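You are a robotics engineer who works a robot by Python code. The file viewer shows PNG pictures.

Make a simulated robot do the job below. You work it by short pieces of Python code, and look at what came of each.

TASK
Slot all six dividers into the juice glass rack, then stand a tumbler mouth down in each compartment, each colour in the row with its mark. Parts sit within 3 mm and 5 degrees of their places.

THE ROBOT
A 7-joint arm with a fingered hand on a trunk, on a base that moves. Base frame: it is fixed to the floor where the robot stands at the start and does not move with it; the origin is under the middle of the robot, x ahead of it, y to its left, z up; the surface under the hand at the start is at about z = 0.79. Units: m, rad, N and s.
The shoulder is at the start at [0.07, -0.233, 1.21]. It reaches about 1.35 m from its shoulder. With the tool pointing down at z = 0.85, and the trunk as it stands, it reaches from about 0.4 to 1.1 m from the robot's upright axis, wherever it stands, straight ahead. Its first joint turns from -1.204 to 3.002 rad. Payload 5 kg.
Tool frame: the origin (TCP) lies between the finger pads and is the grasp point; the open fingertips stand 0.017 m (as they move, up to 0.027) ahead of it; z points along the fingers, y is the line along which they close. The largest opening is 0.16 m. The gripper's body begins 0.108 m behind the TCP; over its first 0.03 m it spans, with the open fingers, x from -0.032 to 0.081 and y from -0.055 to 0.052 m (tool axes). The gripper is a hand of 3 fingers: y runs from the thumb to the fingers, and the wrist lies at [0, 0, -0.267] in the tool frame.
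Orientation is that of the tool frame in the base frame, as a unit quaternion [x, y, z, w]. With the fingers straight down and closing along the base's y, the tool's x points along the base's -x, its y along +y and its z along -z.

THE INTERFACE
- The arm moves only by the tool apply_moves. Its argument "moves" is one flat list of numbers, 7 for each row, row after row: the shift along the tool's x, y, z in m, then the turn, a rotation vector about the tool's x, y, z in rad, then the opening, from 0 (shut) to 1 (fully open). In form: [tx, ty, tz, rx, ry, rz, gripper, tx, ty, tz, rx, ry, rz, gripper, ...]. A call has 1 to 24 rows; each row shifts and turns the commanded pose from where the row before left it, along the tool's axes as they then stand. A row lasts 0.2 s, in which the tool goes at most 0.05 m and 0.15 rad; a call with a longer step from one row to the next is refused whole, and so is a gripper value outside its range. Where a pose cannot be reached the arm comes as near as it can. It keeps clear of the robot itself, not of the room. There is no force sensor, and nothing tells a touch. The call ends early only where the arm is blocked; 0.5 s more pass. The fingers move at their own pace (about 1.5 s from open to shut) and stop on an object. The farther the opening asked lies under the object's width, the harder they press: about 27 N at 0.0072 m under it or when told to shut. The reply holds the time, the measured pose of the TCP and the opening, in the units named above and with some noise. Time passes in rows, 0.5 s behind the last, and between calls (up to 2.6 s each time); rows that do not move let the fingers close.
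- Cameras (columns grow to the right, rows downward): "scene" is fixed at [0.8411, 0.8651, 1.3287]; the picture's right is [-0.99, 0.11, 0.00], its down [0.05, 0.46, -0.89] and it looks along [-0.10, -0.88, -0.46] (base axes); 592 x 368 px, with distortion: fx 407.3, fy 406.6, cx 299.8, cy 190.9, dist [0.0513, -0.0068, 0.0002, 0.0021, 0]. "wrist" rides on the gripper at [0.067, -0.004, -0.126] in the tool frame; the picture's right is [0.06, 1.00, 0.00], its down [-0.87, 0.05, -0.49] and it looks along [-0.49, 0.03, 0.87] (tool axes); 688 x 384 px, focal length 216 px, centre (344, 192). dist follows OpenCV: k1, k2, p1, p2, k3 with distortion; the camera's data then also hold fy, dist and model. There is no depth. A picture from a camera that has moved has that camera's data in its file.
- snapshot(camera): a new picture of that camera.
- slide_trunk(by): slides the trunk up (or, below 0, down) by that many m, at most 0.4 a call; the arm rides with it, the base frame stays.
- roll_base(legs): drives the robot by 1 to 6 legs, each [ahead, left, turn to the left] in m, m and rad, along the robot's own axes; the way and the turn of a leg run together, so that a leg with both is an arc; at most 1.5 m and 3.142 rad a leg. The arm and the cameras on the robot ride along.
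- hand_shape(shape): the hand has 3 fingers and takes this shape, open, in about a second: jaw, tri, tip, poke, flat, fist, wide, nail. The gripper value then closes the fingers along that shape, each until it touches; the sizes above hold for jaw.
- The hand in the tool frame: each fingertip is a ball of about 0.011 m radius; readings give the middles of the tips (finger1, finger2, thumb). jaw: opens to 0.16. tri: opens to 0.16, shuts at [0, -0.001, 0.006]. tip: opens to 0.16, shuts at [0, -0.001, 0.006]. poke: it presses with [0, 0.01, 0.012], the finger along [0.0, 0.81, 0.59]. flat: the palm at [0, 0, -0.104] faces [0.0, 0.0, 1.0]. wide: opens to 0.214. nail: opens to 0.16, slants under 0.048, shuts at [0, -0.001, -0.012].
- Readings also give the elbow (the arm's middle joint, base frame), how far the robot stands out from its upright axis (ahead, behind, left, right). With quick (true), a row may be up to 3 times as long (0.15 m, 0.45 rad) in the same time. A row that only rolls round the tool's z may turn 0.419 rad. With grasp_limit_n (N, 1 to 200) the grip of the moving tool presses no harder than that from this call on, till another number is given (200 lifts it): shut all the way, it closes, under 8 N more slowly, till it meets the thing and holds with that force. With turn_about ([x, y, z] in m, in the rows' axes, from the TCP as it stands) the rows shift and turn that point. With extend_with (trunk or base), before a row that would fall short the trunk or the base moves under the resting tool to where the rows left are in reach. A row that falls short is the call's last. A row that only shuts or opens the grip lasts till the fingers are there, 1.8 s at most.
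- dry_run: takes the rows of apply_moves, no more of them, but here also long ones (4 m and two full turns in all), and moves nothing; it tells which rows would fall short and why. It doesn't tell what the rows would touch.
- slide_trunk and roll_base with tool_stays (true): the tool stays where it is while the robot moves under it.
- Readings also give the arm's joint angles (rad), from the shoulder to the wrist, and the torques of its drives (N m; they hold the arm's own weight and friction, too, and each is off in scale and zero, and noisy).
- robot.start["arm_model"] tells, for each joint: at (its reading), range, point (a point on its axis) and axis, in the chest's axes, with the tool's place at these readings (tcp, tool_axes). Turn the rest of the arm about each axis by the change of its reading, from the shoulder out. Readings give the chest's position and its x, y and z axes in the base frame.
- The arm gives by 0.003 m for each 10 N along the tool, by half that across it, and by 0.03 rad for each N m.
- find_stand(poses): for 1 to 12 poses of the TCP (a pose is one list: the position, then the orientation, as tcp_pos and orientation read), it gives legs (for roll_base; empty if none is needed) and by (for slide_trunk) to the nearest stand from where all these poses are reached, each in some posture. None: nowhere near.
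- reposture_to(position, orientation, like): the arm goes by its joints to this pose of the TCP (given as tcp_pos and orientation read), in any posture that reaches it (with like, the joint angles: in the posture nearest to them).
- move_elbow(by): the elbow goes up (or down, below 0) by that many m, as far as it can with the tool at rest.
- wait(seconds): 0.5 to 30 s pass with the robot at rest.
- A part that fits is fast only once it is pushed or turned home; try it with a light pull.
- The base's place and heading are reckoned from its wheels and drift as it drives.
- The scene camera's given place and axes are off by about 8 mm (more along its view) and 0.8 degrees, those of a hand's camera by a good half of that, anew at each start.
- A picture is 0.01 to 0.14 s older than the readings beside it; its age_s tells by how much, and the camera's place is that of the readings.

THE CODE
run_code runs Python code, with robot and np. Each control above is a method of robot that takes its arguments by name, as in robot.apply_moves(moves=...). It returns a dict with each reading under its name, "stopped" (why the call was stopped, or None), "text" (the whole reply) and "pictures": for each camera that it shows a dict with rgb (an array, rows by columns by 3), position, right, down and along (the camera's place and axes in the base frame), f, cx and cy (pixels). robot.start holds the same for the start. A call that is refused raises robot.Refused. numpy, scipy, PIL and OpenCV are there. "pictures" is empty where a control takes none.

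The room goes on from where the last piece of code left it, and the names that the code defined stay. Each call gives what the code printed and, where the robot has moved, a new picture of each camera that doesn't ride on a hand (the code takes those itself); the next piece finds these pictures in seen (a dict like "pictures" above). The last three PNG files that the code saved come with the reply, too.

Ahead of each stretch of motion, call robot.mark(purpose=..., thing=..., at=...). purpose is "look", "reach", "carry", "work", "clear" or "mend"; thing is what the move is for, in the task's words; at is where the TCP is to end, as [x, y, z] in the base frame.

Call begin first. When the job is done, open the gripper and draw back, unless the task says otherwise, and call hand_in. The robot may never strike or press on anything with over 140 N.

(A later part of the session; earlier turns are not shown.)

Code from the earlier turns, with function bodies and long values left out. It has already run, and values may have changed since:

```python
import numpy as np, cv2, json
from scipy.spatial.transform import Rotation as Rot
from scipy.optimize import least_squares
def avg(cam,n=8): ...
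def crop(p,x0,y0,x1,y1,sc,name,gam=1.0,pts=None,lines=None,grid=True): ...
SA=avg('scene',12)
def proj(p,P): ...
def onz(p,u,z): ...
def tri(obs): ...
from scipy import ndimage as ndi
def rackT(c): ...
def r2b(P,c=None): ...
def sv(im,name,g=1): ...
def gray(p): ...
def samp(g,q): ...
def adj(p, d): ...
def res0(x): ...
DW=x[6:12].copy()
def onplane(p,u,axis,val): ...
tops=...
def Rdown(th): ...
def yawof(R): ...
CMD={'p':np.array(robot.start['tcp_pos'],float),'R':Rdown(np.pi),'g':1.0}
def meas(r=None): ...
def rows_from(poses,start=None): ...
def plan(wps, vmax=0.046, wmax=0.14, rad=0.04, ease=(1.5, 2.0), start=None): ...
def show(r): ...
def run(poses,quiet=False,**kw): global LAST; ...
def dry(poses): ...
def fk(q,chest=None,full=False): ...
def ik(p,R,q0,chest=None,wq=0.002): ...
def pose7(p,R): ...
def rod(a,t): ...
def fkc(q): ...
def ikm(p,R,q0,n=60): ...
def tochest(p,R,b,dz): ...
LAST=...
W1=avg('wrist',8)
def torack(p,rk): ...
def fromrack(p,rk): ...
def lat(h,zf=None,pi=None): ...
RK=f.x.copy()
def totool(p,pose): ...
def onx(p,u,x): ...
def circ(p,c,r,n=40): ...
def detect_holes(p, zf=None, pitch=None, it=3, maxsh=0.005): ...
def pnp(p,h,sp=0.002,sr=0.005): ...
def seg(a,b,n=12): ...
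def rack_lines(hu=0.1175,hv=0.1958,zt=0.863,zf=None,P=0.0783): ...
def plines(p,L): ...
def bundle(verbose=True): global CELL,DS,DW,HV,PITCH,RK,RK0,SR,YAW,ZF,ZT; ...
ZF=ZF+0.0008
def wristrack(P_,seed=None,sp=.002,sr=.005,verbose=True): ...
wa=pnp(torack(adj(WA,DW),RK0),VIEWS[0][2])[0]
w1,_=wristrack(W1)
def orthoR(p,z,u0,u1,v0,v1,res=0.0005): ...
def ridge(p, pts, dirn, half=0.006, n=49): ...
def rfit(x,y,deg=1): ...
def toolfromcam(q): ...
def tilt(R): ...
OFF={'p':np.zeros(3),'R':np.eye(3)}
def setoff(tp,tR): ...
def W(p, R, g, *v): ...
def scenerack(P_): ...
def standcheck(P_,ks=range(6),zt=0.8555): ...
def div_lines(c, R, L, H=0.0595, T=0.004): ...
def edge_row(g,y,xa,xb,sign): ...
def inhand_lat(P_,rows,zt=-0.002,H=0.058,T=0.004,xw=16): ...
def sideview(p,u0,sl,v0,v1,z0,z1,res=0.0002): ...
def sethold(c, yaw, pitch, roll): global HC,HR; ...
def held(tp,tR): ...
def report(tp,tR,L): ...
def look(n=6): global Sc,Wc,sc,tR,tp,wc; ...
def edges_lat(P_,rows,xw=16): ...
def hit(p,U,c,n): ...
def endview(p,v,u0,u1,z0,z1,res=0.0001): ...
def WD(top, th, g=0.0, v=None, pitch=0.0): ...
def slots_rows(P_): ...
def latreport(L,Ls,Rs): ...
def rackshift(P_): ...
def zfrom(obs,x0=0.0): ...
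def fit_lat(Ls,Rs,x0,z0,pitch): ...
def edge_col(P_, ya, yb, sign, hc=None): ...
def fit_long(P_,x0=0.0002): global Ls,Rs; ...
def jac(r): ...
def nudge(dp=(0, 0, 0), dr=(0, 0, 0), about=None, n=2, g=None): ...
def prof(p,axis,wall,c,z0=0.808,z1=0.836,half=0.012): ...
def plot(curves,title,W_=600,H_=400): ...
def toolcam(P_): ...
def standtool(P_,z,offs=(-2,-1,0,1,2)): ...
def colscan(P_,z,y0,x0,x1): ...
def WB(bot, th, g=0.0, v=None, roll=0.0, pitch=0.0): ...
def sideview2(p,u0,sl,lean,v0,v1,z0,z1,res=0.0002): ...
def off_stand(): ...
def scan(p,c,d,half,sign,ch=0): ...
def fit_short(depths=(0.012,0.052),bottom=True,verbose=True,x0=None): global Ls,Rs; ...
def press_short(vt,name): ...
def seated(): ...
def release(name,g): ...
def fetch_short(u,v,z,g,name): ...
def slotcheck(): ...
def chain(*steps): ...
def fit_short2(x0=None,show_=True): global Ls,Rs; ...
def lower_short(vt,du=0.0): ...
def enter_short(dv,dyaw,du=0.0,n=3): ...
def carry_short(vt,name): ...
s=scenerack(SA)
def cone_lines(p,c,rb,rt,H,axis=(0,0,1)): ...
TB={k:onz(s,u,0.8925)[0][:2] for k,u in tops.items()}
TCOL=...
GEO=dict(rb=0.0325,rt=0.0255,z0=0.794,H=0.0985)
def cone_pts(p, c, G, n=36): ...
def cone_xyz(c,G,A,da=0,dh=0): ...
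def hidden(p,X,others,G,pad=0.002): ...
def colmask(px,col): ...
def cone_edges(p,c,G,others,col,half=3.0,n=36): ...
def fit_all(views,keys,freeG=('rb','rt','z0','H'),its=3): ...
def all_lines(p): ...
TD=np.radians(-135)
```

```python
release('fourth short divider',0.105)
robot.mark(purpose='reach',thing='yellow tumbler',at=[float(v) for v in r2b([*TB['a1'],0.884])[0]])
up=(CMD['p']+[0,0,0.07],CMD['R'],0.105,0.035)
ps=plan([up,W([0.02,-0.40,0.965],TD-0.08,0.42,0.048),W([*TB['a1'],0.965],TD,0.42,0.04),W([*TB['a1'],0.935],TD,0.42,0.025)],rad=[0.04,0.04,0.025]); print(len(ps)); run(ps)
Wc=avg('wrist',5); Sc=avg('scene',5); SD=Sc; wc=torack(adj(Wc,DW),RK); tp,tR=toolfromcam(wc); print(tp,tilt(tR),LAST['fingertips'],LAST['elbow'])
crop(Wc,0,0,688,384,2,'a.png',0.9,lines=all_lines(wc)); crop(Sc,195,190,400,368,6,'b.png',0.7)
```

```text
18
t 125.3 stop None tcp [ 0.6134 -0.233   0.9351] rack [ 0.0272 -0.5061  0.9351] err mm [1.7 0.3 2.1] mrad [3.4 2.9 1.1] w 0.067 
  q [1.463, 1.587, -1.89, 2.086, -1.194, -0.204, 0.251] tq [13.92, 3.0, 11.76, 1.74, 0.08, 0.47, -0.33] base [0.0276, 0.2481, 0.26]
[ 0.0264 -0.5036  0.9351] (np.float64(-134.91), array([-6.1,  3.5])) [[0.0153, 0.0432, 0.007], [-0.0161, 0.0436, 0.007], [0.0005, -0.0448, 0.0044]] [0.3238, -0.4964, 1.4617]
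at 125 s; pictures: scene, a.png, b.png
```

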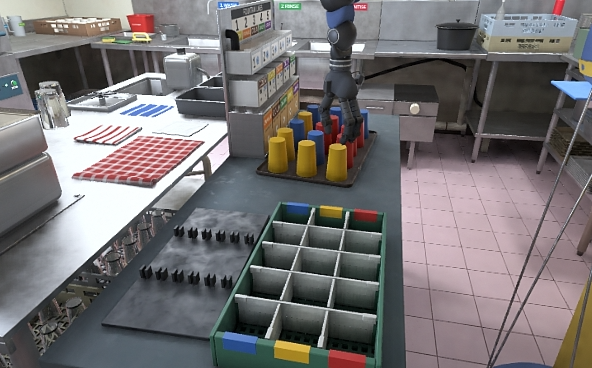

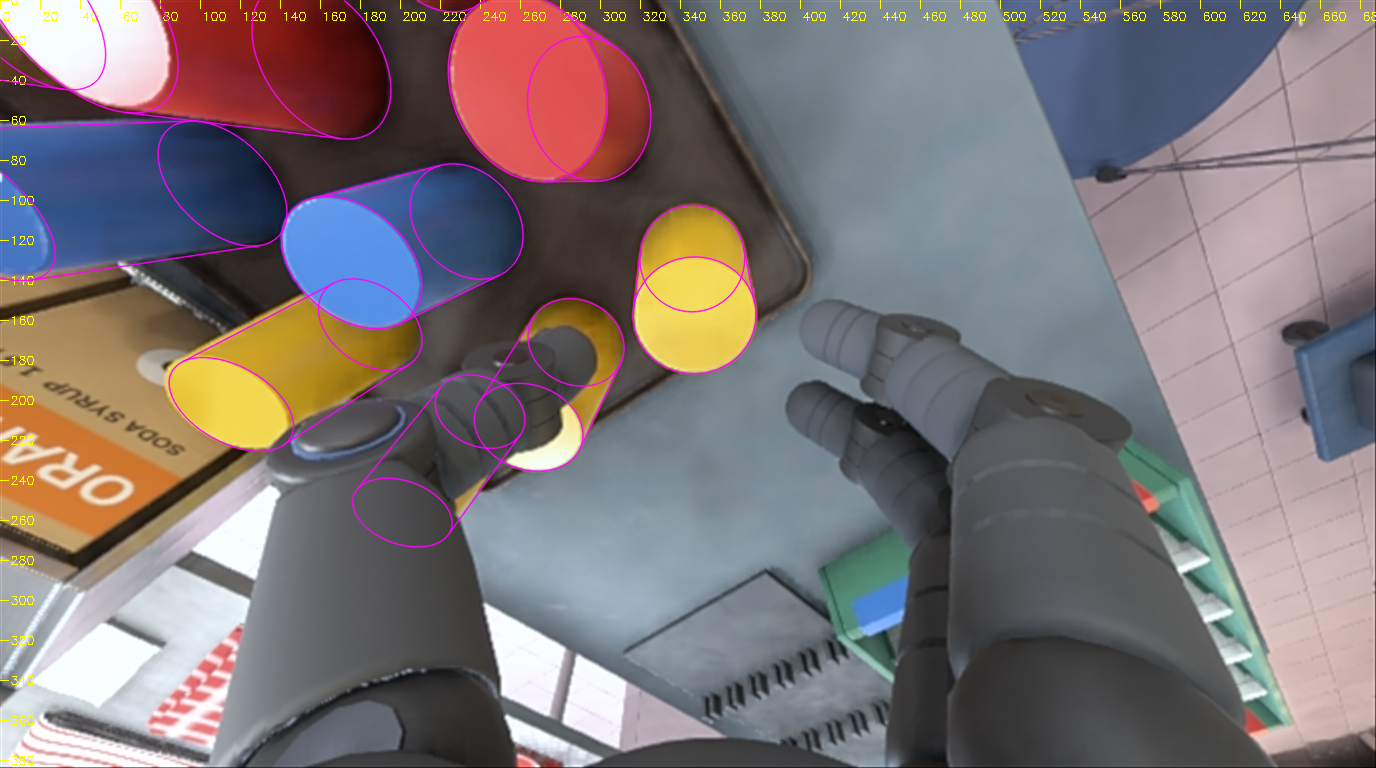

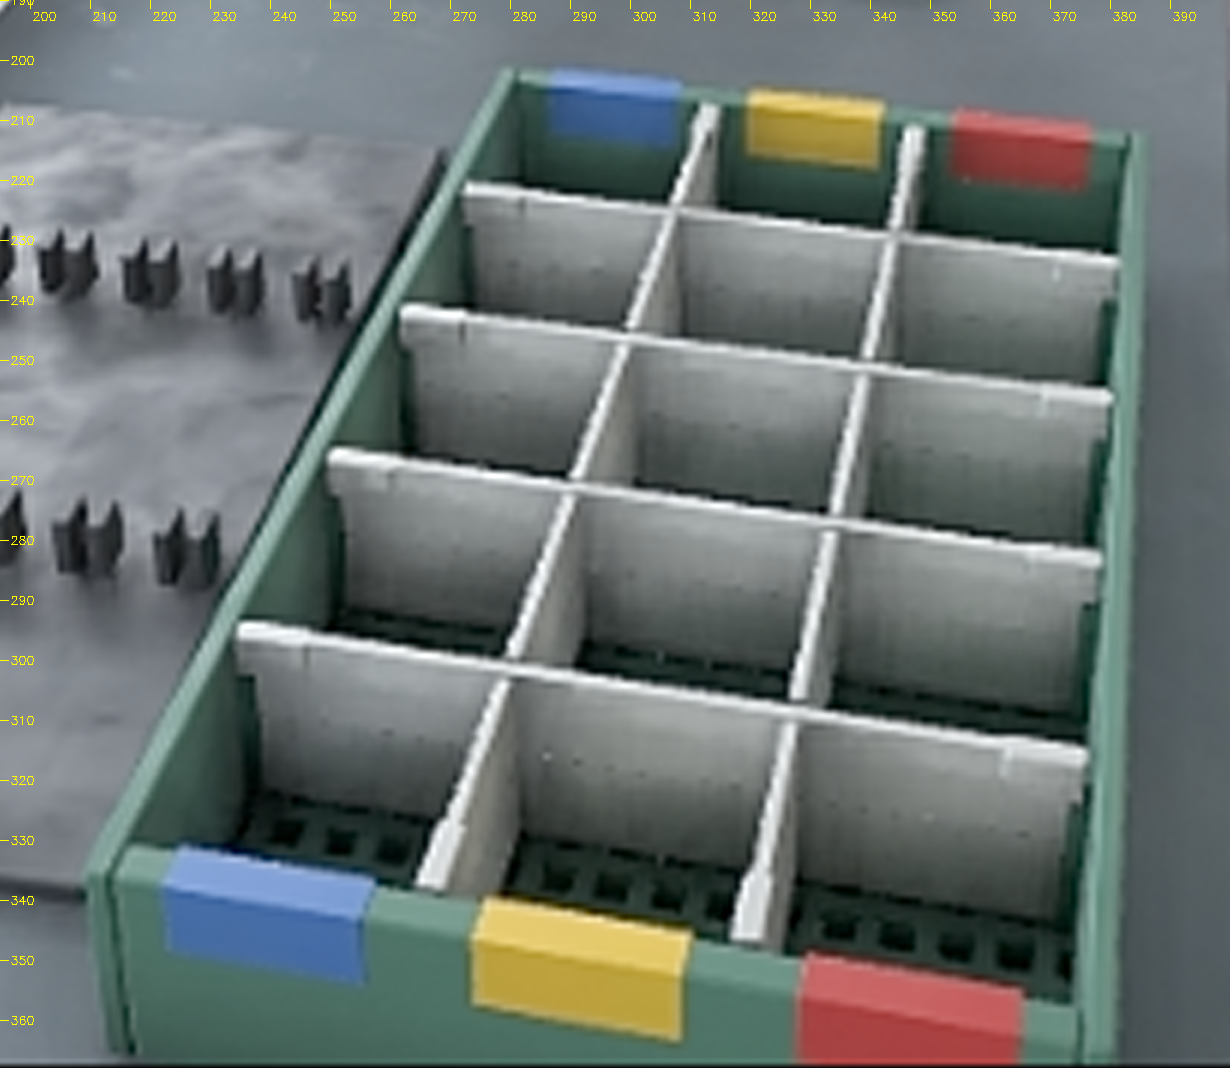

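```python
sd=scenerack(SD)
def gridcheck(sd):
    for v0 in (-0.12,-0.04,0.04,0.12):
        us=np.r_[np.arange(-0.095,-0.05,0.002),np.arange(-0.03,0.03,0.002),np.arange(0.05,0.095,0.002)]
        e=np.array([scan(sd,np.array([u,v0-0.002,0.856]),np.array([0,0,-1.]),0.004,1)[0] for u in us]); c,n,sg=rfit(us,-e); print('short',v0,'top height error at ends mm',(np.polyval(c,[-0.119,0.119])*1e3).round(1))
    for u0 in (-0.04,0.04):
        vs=np.concatenate([np.arange(a-0.025,a+0.025,0.002) for a in (-0.15,-0.08,0,0.08,0.15)]); r=ridge(sd,np.c_[np.full(len(vs),u0),vs,np.full(len(vs),0.856)],[1,0,0],0.007); c,n,sg=rfit(vs,r[:,0]); print('long',u0,(np.polyval(c,[-0.2,0.2])*1e3).round(1))
gridcheck(sd)
def imgshift(A,B,box):
    x0,y0,x1,y1=box; a=A['rgb'][y0:y1,x0:x1].astype(np.float32).mean(2); b=B['rgb'][y0:y1,x0:x1].astype(np.float32).mean(2)
    M=np.eye(2,3,dtype=np.float32); cc,M=cv2.findTransformECC(a,b,M,cv2.MOTION_TRANSLATION); return M[:,2].round(2),round(cc,3)
print('rack marks shift px',imgshift(SA,SD,(270,343,372,366)),imgshift(SA,SD,(318,200,344,220)),'stand',imgshift(SA,SD,(95,312,130,335)))
def fit_cam(p,keys,sp=0.0015,sr=0.003):
    for half in (3.0,2.0):
        C={k:np.r_[TB[k],GEO['z0']] for k in TB}
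        E=[(k,cone_edges(p if half==3 else q_,C[k],GEO,[C[j] for j in C if j!=k],TCOL[k],half=half)) for k in keys]; E=[e for e in E if len(e[1][0])>5]
        f=least_squares(lambda d:np.concatenate([((proj(adj(p,d),cone_xyz(C[k],GEO,A))-q)*nn).sum(1)/1.0 for k,(A,q,nn) in E]+[d[:3]/sp,d[3:]/sr]),np.zeros(6),loss='soft_l1',x_scale=.001); q_=adj(p,f.x)
    print('cam shift',((q_['position']-p['position'])*1e3).round(1),(f.x[3:]*1e3).round(1),[k for k,e in E]); return q_
wt1=fit_cam(wc,list(TB)); TVIEWS=[wt1]
fit_all([s,w1,wa]+TVIEWS,list(TB))
for k in TB: print(k,TCOL[k],(TB[k]*1e3).round(1),end='; ')
print(); tp,tR=toolfromcam(wt1); print(tp,tilt(tR))
crop(SD,215,0,320,170,7,'a.png',0.9); crop(Wc,0,110,200,384,4,'b.png',0.8)
```

```text
short -0.12 top height error at ends mm [0.6 0.2]
short -0.04 top height error at ends mm [0.3 0.2]
short 0.04 top height error at ends mm [0.5 0.4]
short 0.12 top height error at ends mm [0.4 0.2]
long -0.04 [0.1 0.6]
long 0.04 [0.1 0.5]
rack marks shift px (array([0.53, 0.94], dtype=float32), 0.878) (array([ 0.25, -0.3 ], dtype=float32), 0.953) stand (array([0.17, 0.07], dtype=float32), 0.991)
cam shift [ 0.5 -0.7 -0.5] [-1.3  5.  -4. ] ['a1', 'a2', 'b1', 'b2', 'b3', 'c2', 'c3']
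{'rb': np.float64(0.032268880150778036), 'rt': np.float64(0.024955198965833876), 'z0': np.float64(0.7934373770607298), 'H': np.float64(0.09894642928699512)} 0.19517135569226662
a1 y [  23.8 -504.9]; a2 r [  13.7 -598.5]; a3 r [  10.  -693.7]; a4 r [  -7.7 -783.2]; a5 b [ -17.6 -877.2]; b1 y [ 119.1 -515.2]; b2 b [ 109.  -608.5]; b3 r [  98.5 -701.8]; b4 r [  81.2 -781.7]; b5 b [  76.5 -888.2]; c1 y [ 213.7 -525.7]; c2 y [ 210.6 -614.8]; c3 b [ 193.7 -711.5]; c4 y [ 182.5 -805.7]; c5 b [ 168.8 -902.5]; 
[ 0.0265 -0.5037  0.9347] (np.float64(-134.56), array([-7.1,  6.1]))
at 125 s; pictures: a.png, b.png
```

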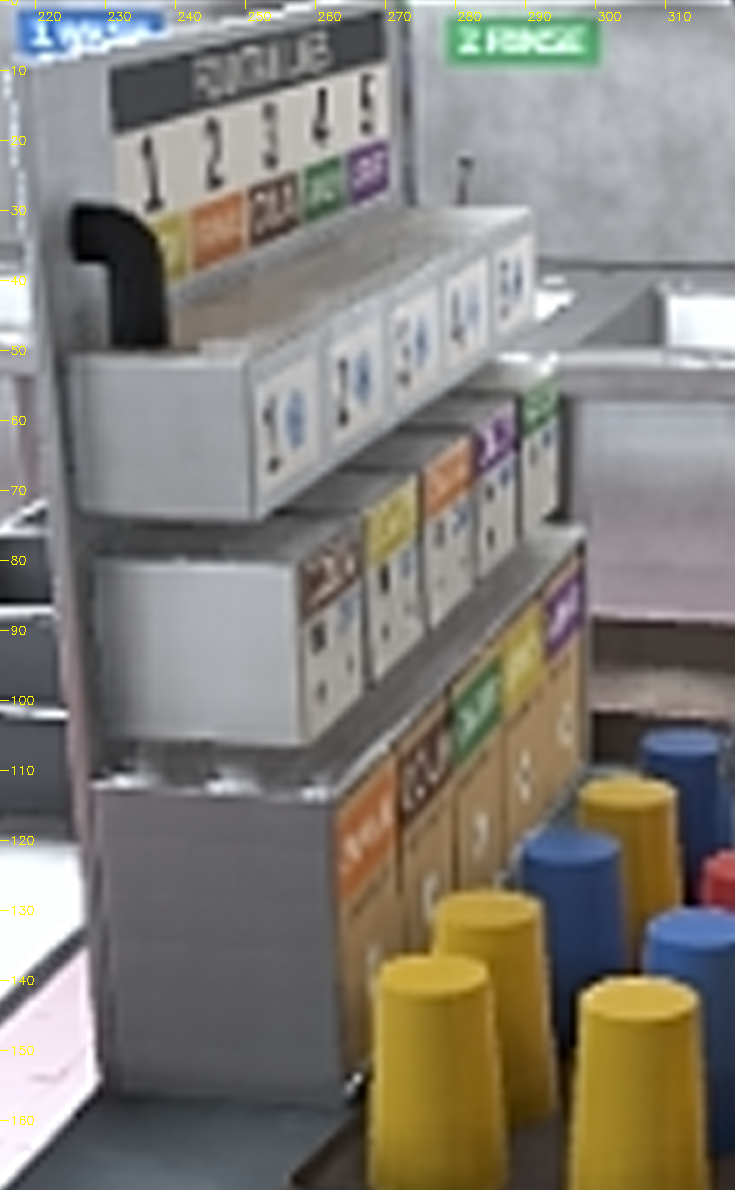

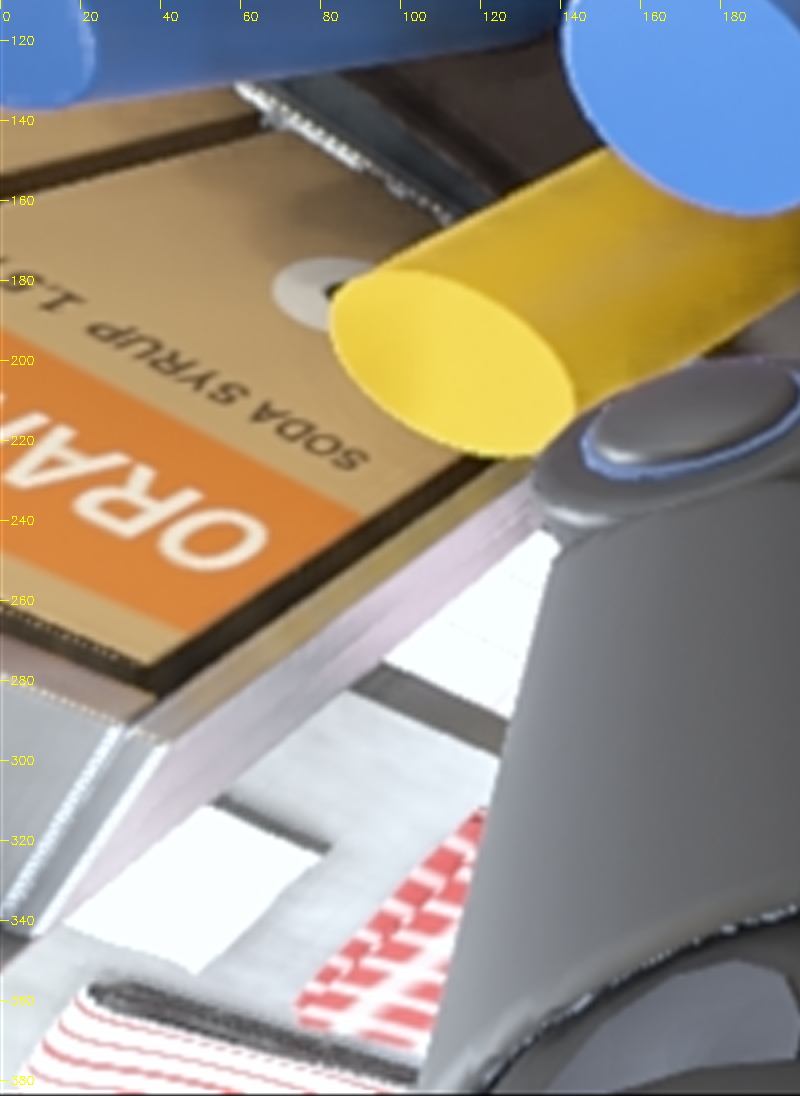

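```python
X,e=tri([(sd,(261.5,112.5)),(wt1,(41,296))]); print(X,e,'far',onz(sd,(298,75.5),X[2]),'foot',onz(wt1,[(60,131),(110,163)],0.795))
print('tiers',hit(sd,[(257,80.5),(250,51),(218,2)],X,np.array([0,1.,0])))
setoff(tp,tR); OFF['R']=np.eye(3)
ZG=0.8845
ps=plan([W([*TB['a1'],ZG],TD,0.42,0.02)],ease=(1,2)); run(ps)
run([(CMD['p'],CMD['R'],0.22)],grasp_limit_n=14); print(LAST['fingertips'])
Wc=avg('wrist',4); Sc=avg('scene',4); crop(Wc,0,0,688,384,2,'a.png',0.9); crop(Sc,280,80,390,200,8,'b.png',0.8)
```

```text
[ 0.2814 -0.5988  0.9474] [array([0.2, 0.7]), array([-4.2,  2.6])] far [[ 0.2839 -1.1635  0.9474]] foot [[ 0.2835 -0.7335  0.795 ]
 [ 0.282  -0.6771  0.795 ]]
tiers [[ 0.2918 -0.5988  1.0498]
 [ 0.3091 -0.5988  1.1354]
 [ 0.3966 -0.5988  1.2646]]
OFF mm [0.8 3.2 1.7] mrad [6.2 7.1 7.6]
t 126.8 stop None tcp [ 0.6094 -0.2319  0.8867] rack [ 0.0231 -0.5063  0.8867] err mm [0.7 1.7 3.9] mrad [3.4 2.9 1.1] w 0.067 
  q [1.386, 1.55, -1.93, 2.042, -1.08, -0.243, 0.225] tq [15.1, 4.26, 11.04, 2.66, 0.15, 0.29, -0.25] base [0.0276, 0.2481, 0.26]
t 128.0 stop None tcp [ 0.6096 -0.2307  0.8844] rack [ 0.0229 -0.5051  0.8844] err mm [0.9 2.9 1.6] mrad [3.4 2.9 1.1] w 0.0429 
  q [1.384, 1.548, -1.93, 2.042, -1.079, -0.243, 0.223] tq [16.07, 6.68, 12.89, 3.35, 0.27, 0.53, 0.1] base [0.0276, 0.2481, 0.26]
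[[0.0147, 0.0315, 0.0061], [-0.0152, 0.0309, 0.0056], [-0.0005, -0.0325, 0.004]]
at 128 s; pictures: scene, a.png, b.png
```

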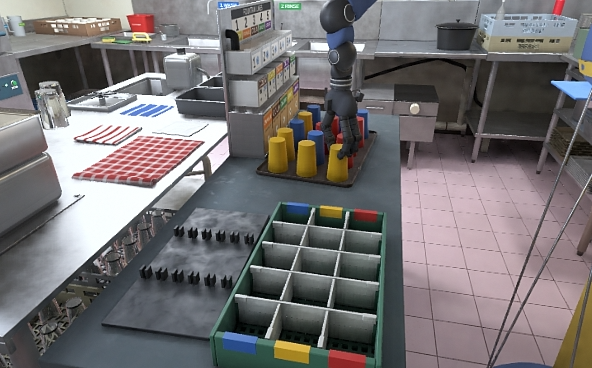

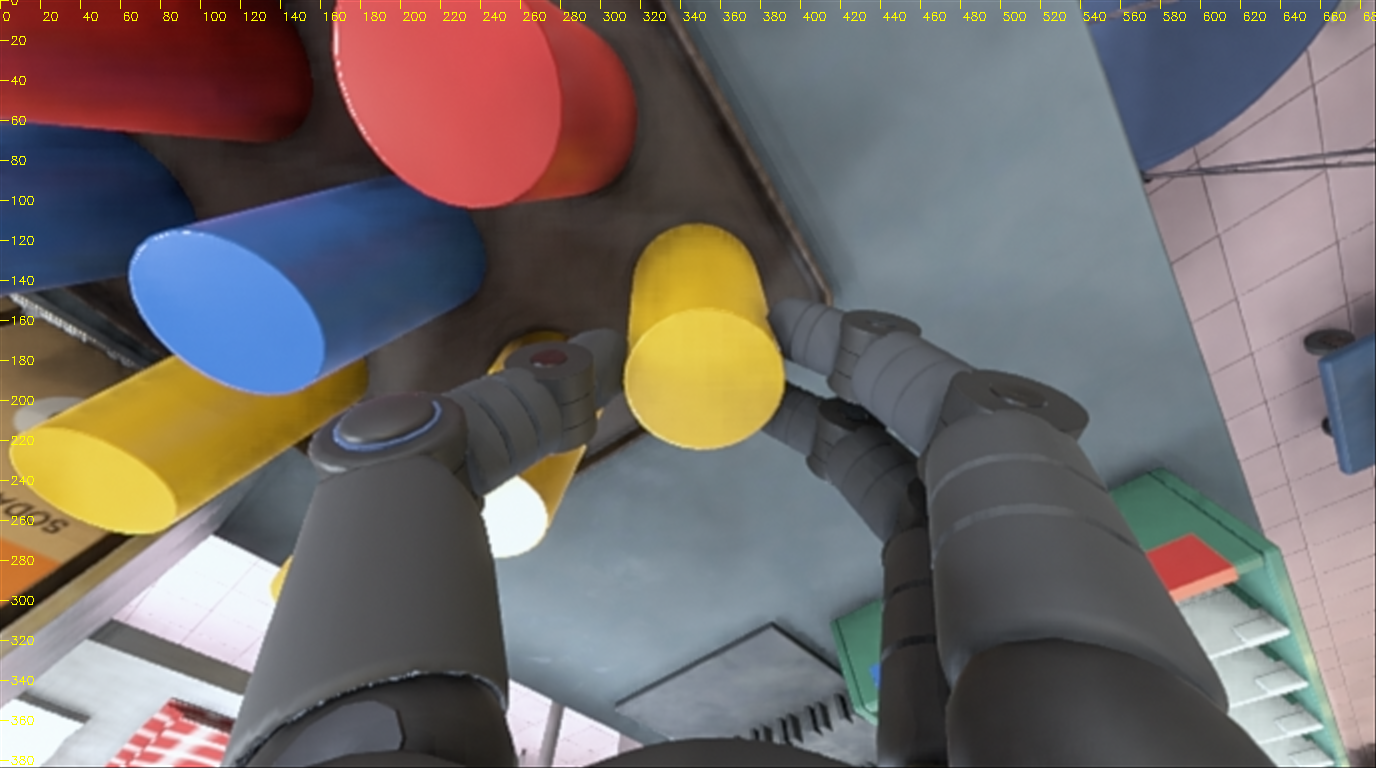

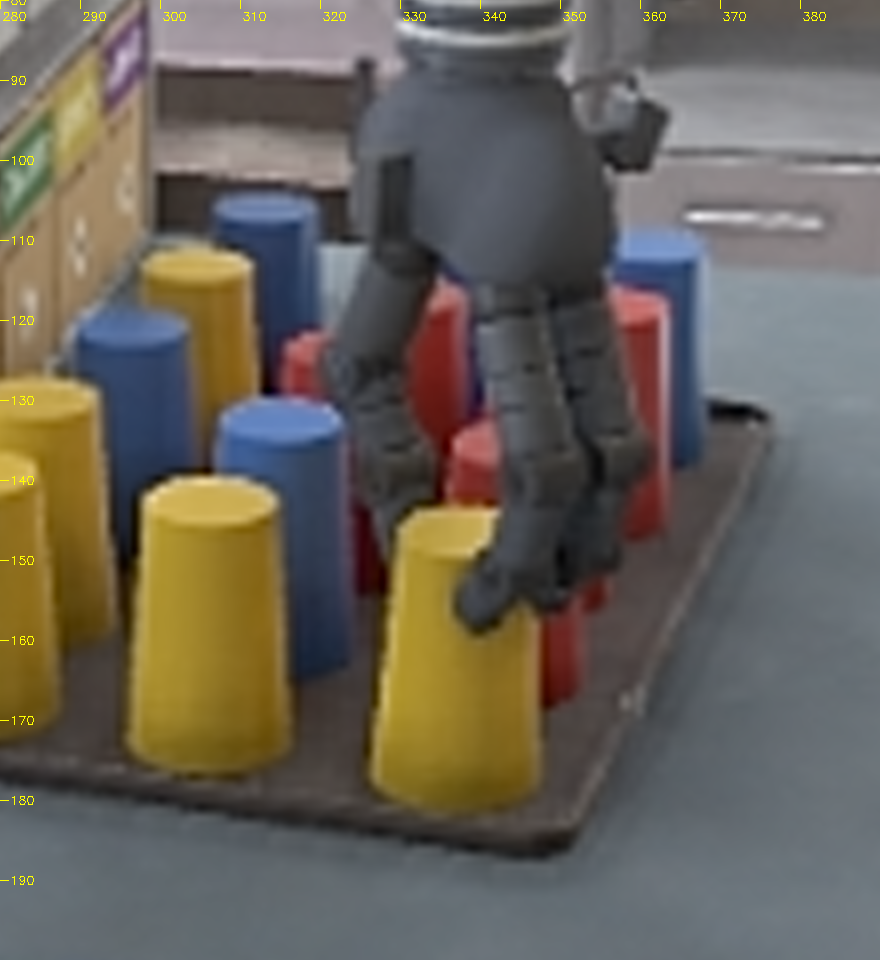

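```python
def reframe(p,c,R):
    q=dict(p); q['position']=(np.array(p['position'])-c)@R
    for k in ('right','down','along'): q[k]=np.array(p[k])@R
    return q
FLIP=np.diag([1.,-1,-1])
def tframe(x):
    R=Rot.from_rotvec([x[3],x[4],0]).as_matrix()@FLIP; return np.array(x[:3])-GEO['H']*R[:,2],R   # mouth centre and axes, in the tool frame
TX=np.array([0,0.001,-0.008,0,0.])
def fit_held(P_,col,x0=None,verbose=True):
    global TX
    m=toolcam(P_); x=TX.copy() if x0 is None else np.array(x0); xp=x.copy()
    for half in (6.0,3.0,2.0):
        A,q,nn=cone_edges(reframe(m,*tframe(x)),np.zeros(3),GEO,[],col,half=half,n=72)
        f=least_squares(lambda y:np.r_[((proj(reframe(m,*tframe(y)),cone_xyz(np.zeros(3),GEO,A))-q)*nn).sum(1)/0.3,(y-xp)/[.004,.004,.002,.03,.03]],x,loss='cauchy',f_scale=1.5,x_scale=.001); x=f.x
    TX=x
    if verbose: print('in hand top',(x[:3]*1e3).round(1),'tilt mrad',(x[3:]*1e3).round(0),'mouth',(tframe(x)[0]*1e3).round(1),'n',len(A),'med px',round(np.median(abs(f.fun[:-5]))*.3,2))
    return len(A)
def held_lines(p_tool):
    c,R=tframe(TX); return plines(p_tool,cone_lines(p_tool,c,GEO['rb'],GEO['rt'],GEO['H'],R[:,2]))
fit_held(Wc,'y'); crop(Wc,280,90,430,250,7,'a.png',0.9,lines=held_lines(toolcam(Wc)))
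FM=np.zeros((384,688),np.uint8)
for poly in ([(320,160),(290,160),(245,170),(235,195),(165,195),(150,230),(105,384),(262,384),(255,290),(250,255),(275,235),(305,220),(320,195)],
             [(378,145),(415,145),(465,160),(480,180),(520,182),(550,205),(545,230),(620,340),(660,384),(430,384),(435,280),(400,240),(375,215)],[(260,365),(440,365),(440,384),(260,384)]):
    cv2.fillPoly(FM,[np.array(poly,np.int32)],1)
PLACED={}
def fit_grid(P_,occl=(),mask=True,verbose=True):
    p0=torack(adj(P_,DW),RK); p=p0; g=P_['rgb'].astype(float).min(2)
    pts=[]
    for u0 in (-0.04,0.04):
        for vc in (-0.152,-0.08,0,0.08,0.152): pts+=[(u0,vc+d,0) for d in np.linspace(-.022,.022,8)]
    for v0 in (-0.12,-0.04,0.04,0.12):
        for uc in (-0.072,0,0.072): pts+=[(uc+d,v0,1) for d in np.linspace(-.022,.022,8)]
    pts=np.array(pts); N=np.where(pts[:,2:3]==0,[1.,0,0],[0,1.,0]); X=np.c_[pts[:,:2],np.full(len(pts),0.8562)]
    sg=np.sign(((X-p0['position'])*N).sum(1)); N=N*sg[:,None]; X=X+0.002*N
    for half in (0.004,0.0015):
        q=proj(p,X); ok=((X-p['position'])@p['along']>0.04)&(q[:,0]>8)&(q[:,0]<680)&(q[:,1]>8)&(q[:,1]<376)&~hidden(p,X,list(occl),GEO,pad=0.005)
        if mask: ok&=FM[np.clip(q[:,1],0,383).astype(int),np.clip(q[:,0],0,687).astype(int)]==0
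        o=np.arange(-half-0.001,half+0.001,0.0001); O=[];I=[]
        for i in np.where(ok)[0]:
            qq=proj(p,X[i]+np.outer(o,N[i])); v=ndi.map_coordinates(g,[qq[:,1],qq[:,0]],order=1); d=-np.gradient(ndi.gaussian_filter1d(v,4))*10; k=10+d[10:-10].argmax()
            if d[k]>14 and v[max(k-15,0)]>110 and 10<k<len(o)-11: O.append(qq[k]); I.append(i)
        O=np.array(O); I=np.array(I)
        def res(d):
            Q=onz(adj(p0,d),O,0.8562); return np.r_[((Q-X[I])*N[I]).sum(1)/0.0008,d[:3]/0.002,d[3:]/0.003]
        f=least_squares(res,np.zeros(6),loss='cauchy',x_scale=.001); p=adj(p0,f.x)
    if verbose: print('grid pts',(pts[I,2]==0).sum(),(pts[I,2]==1).sum(),'med mm',round(np.median(abs(f.fun[:-6]))*.8,2),'cam shift',((p['position']-p0['position'])*1e3).round(1),(f.x[3:]*1e3).round(1))
    return p,O
OFFR={'p':np.array([-0.002,0.0022,0.0018])}; OFFT={'p':np.array([0.0005,0.003,0.0017])}
def WT(mouth,th,g,v=None):
    # the tool pose that stands the held tumbler upright with its mouth's middle here
    c,R=tframe(TX); Rt=Rdown(th)@(R@FLIP).T; w=W(np.array(mouth)-Rt@c,Rt,g); return w if v is None else w+(v,)
ROWU={'r':-0.08,'y':0.0,'b':0.08}; NAME={'r':'red tumbler','y':'yellow tumbler','b':'blue tumbler'}
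def nextcell(col): return np.array([ROWU[col],0.16-0.08*sum(TCOL[k]==col for k in PLACED)])
def carry(k,th0=None,zc=0.912,shift=(0,0)):
    cell=nextcell(TCOL[k]); g=CMD['g']; th0=TD if th0 is None else th0
    robot.mark(purpose='carry',thing=NAME[TCOL[k]],at=[float(v) for v in r2b([*cell,0.887])[0]])
    up=(CMD['p']+[0,0,0.03],CMD['R'],g,0.025); up2=(CMD['p']+[0,0,zc-0.7935+0.008]+rackT(RK)[0]@np.r_[shift,0],CMD['R'],g,0.045)
    OFF['p']=OFFR['p'].copy(); OFF['R']=np.eye(3)
    ps=plan([up,up2,WT([*cell,zc+0.008],TD,g,0.048),WT([*cell,0.865],TD,g,0.032),WT([*cell,0.7995],TD,g,0.022)],rad=[0.01,0.025,0.025,0.01],ease=(1.5,2)); print('rows',len(ps)); run(ps)
def lookcell(k,pic=True):
    global Wc,Sc,wc,tp,tR
    Wc=avg('wrist',3); Sc=avg('scene',3); fit_held(Wc,TCOL[k]); cell=nextcell(TCOL[k])
    wc,O=fit_grid(Wc,[np.r_[c,ZF] for c in PLACED.values()]+[np.r_[cell,0.7995]]); tp,tR=toolfromcam(wc)
    c,R=tframe(TX); mouth=tp+tR@c; ax=tR@R[:,2]
    print(k,'mouth off cell mm',((mouth-np.r_[cell,ZF])*1e3).round(1),'lean mrad',(ax[:2]*1e3).round(0))
    if pic: crop(Wc,0,0,688,384,2,'a.png',0.9,pts=O,lines=held_lines(toolcam(Wc)))
    return mouth,ax
CMDG=CMD['g']
```

```text
in hand top [ 0.1  3.2 -8.1] tilt mrad [17.  0.] mouth [ 0.1  1.6 90.8] n 129 med px 0.19
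at 128 s; pictures: a.png
```

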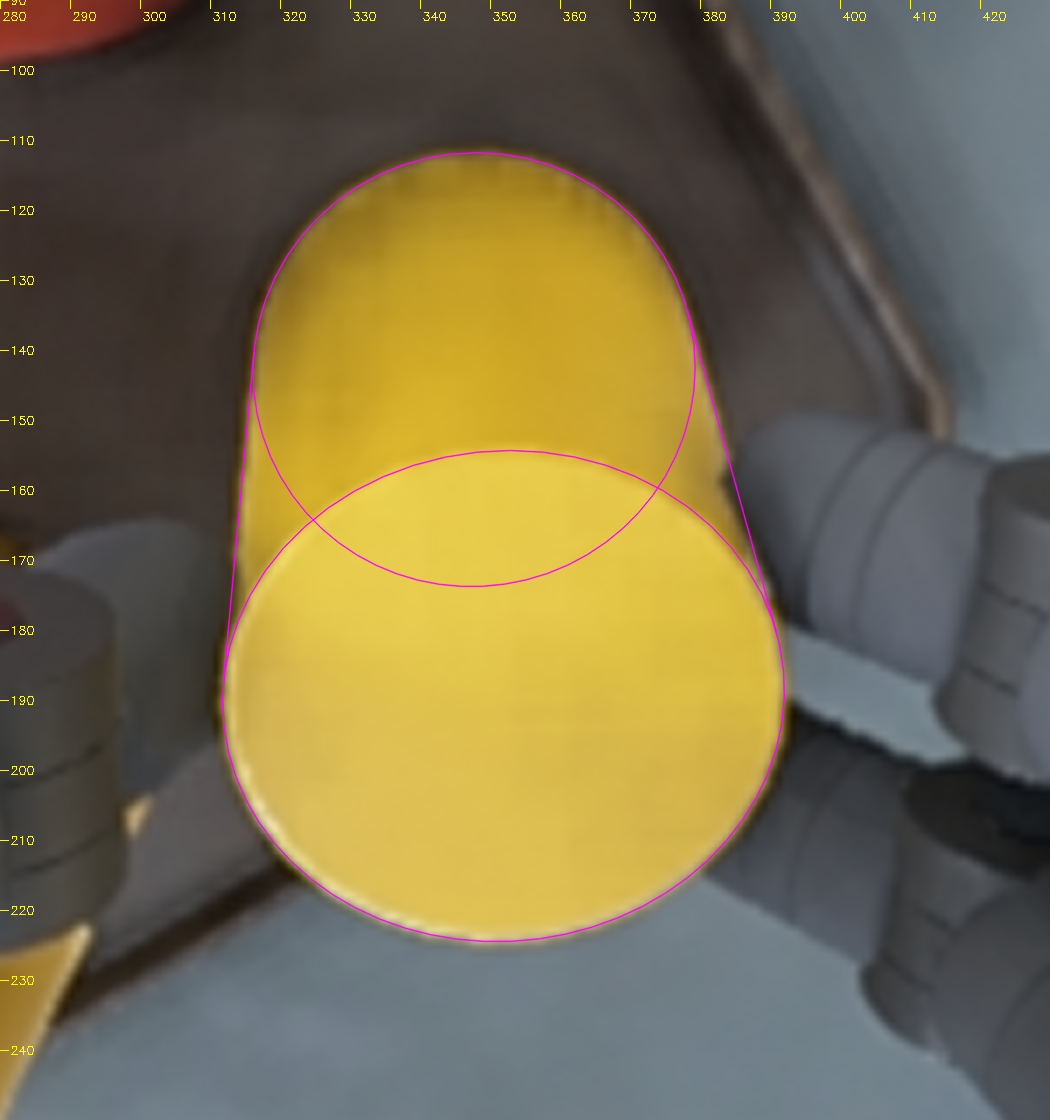

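```python
assert np.linalg.norm(TX[:2])<0.005 and np.linalg.norm(TX[3:])<0.04, TX
carry('a1'); mouth,ax=lookcell('a1'); crop(Sc,195,190,400,368,5,'b.png',0.7)
```

```text
rows 24
t 133.3 stop None tcp [0.7985 0.405  0.8903] rack [0.0021 0.1577 0.8903] err mm [-1.4  2.6  1.8] mrad [-3.8  5.5  1.2] w 0.0429 
  q [1.518, 0.353, -1.972, 1.529, -1.14, -0.024, 0.972] tq [56.01, -0.86, 14.11, -2.12, 0.48, 0.42, -0.35] base [0.0277, 0.2481, 0.26]
in hand top [-0.3  3.1 -8.3] tilt mrad [14. 16.] mouth [ 1.3  1.8 90.6] n 87 med px 0.18
grid pts 26 29 med mm 0.07 cam shift [-1.2 -0.6 -0.5] [ 0.4 -0.3  0.8]
a1 mouth off cell mm [-1.2 -0.8  1.8] lean mrad [17. 13.]
at 133 s; pictures: scene, a.png, b.png
```

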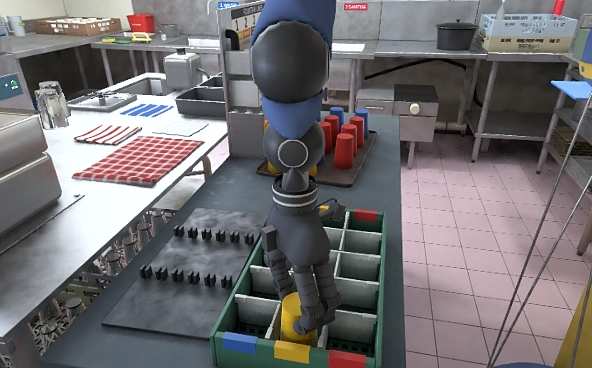

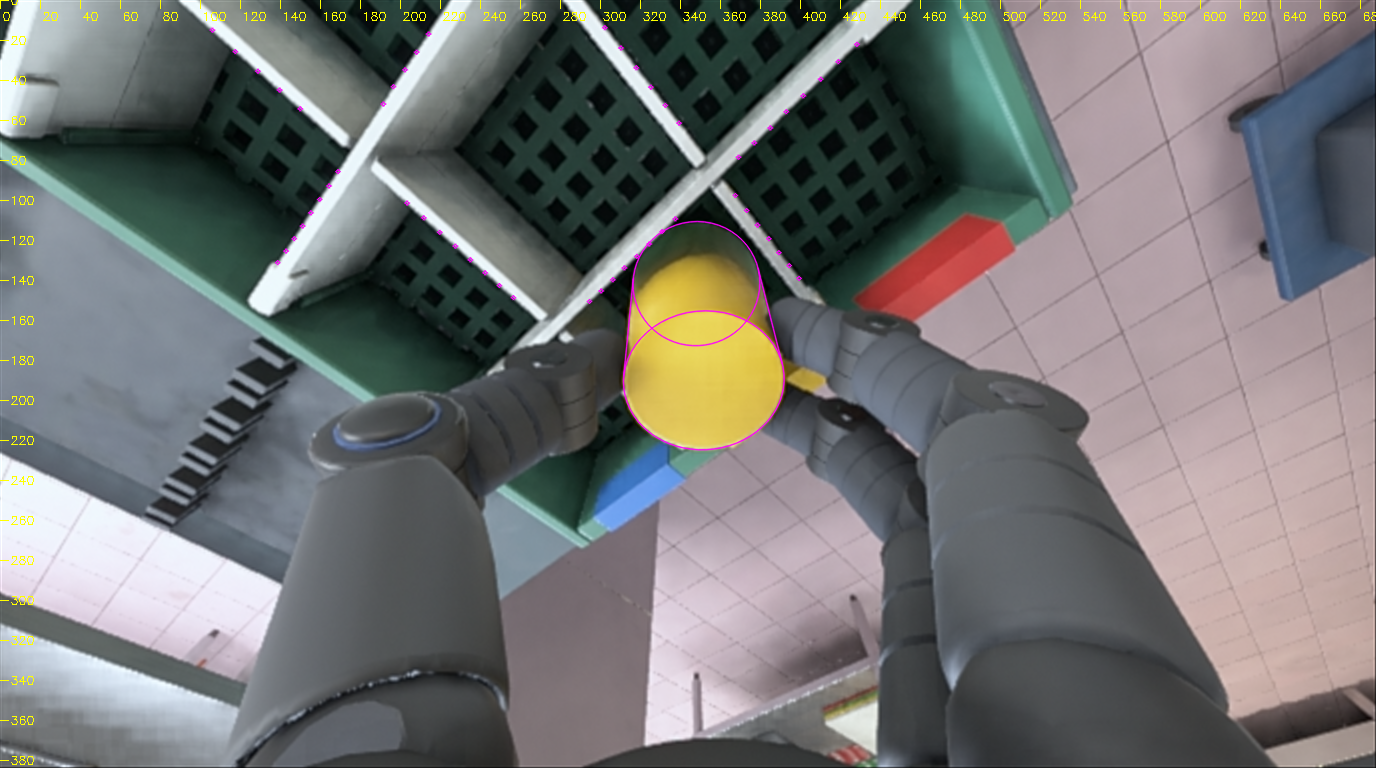

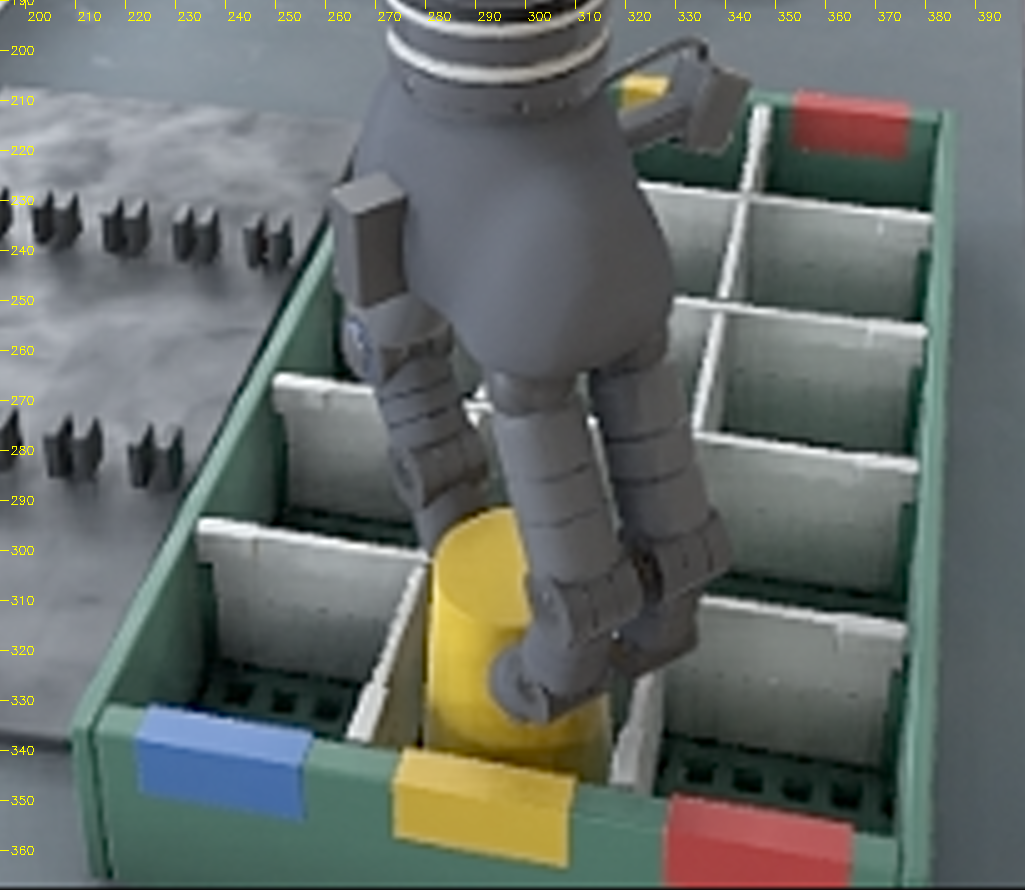

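```python
crop(Wc,300,95,400,200,11,'a.png',0.45); crop(Wc,300,95,400,200,11,'b.png',0.45,lines=held_lines(toolcam(Wc)))
print(Wc['rgb'][104:130:2,348].round())
```

```text
[[ 6. 13. 10.]
 [ 1.  5.  3.]
 [ 3.  6.  5.]
 [ 2. 10.  4.]
 [32. 47. 32.]
 [29. 46. 28.]
 [32. 46. 28.]
 [36. 48. 29.]
 [37. 48. 29.]
 [44. 52. 30.]
 [51. 55. 32.]
 [57. 57. 27.]
 [95. 83. 32.]]
at 133 s; pictures: a.png, b.png
```

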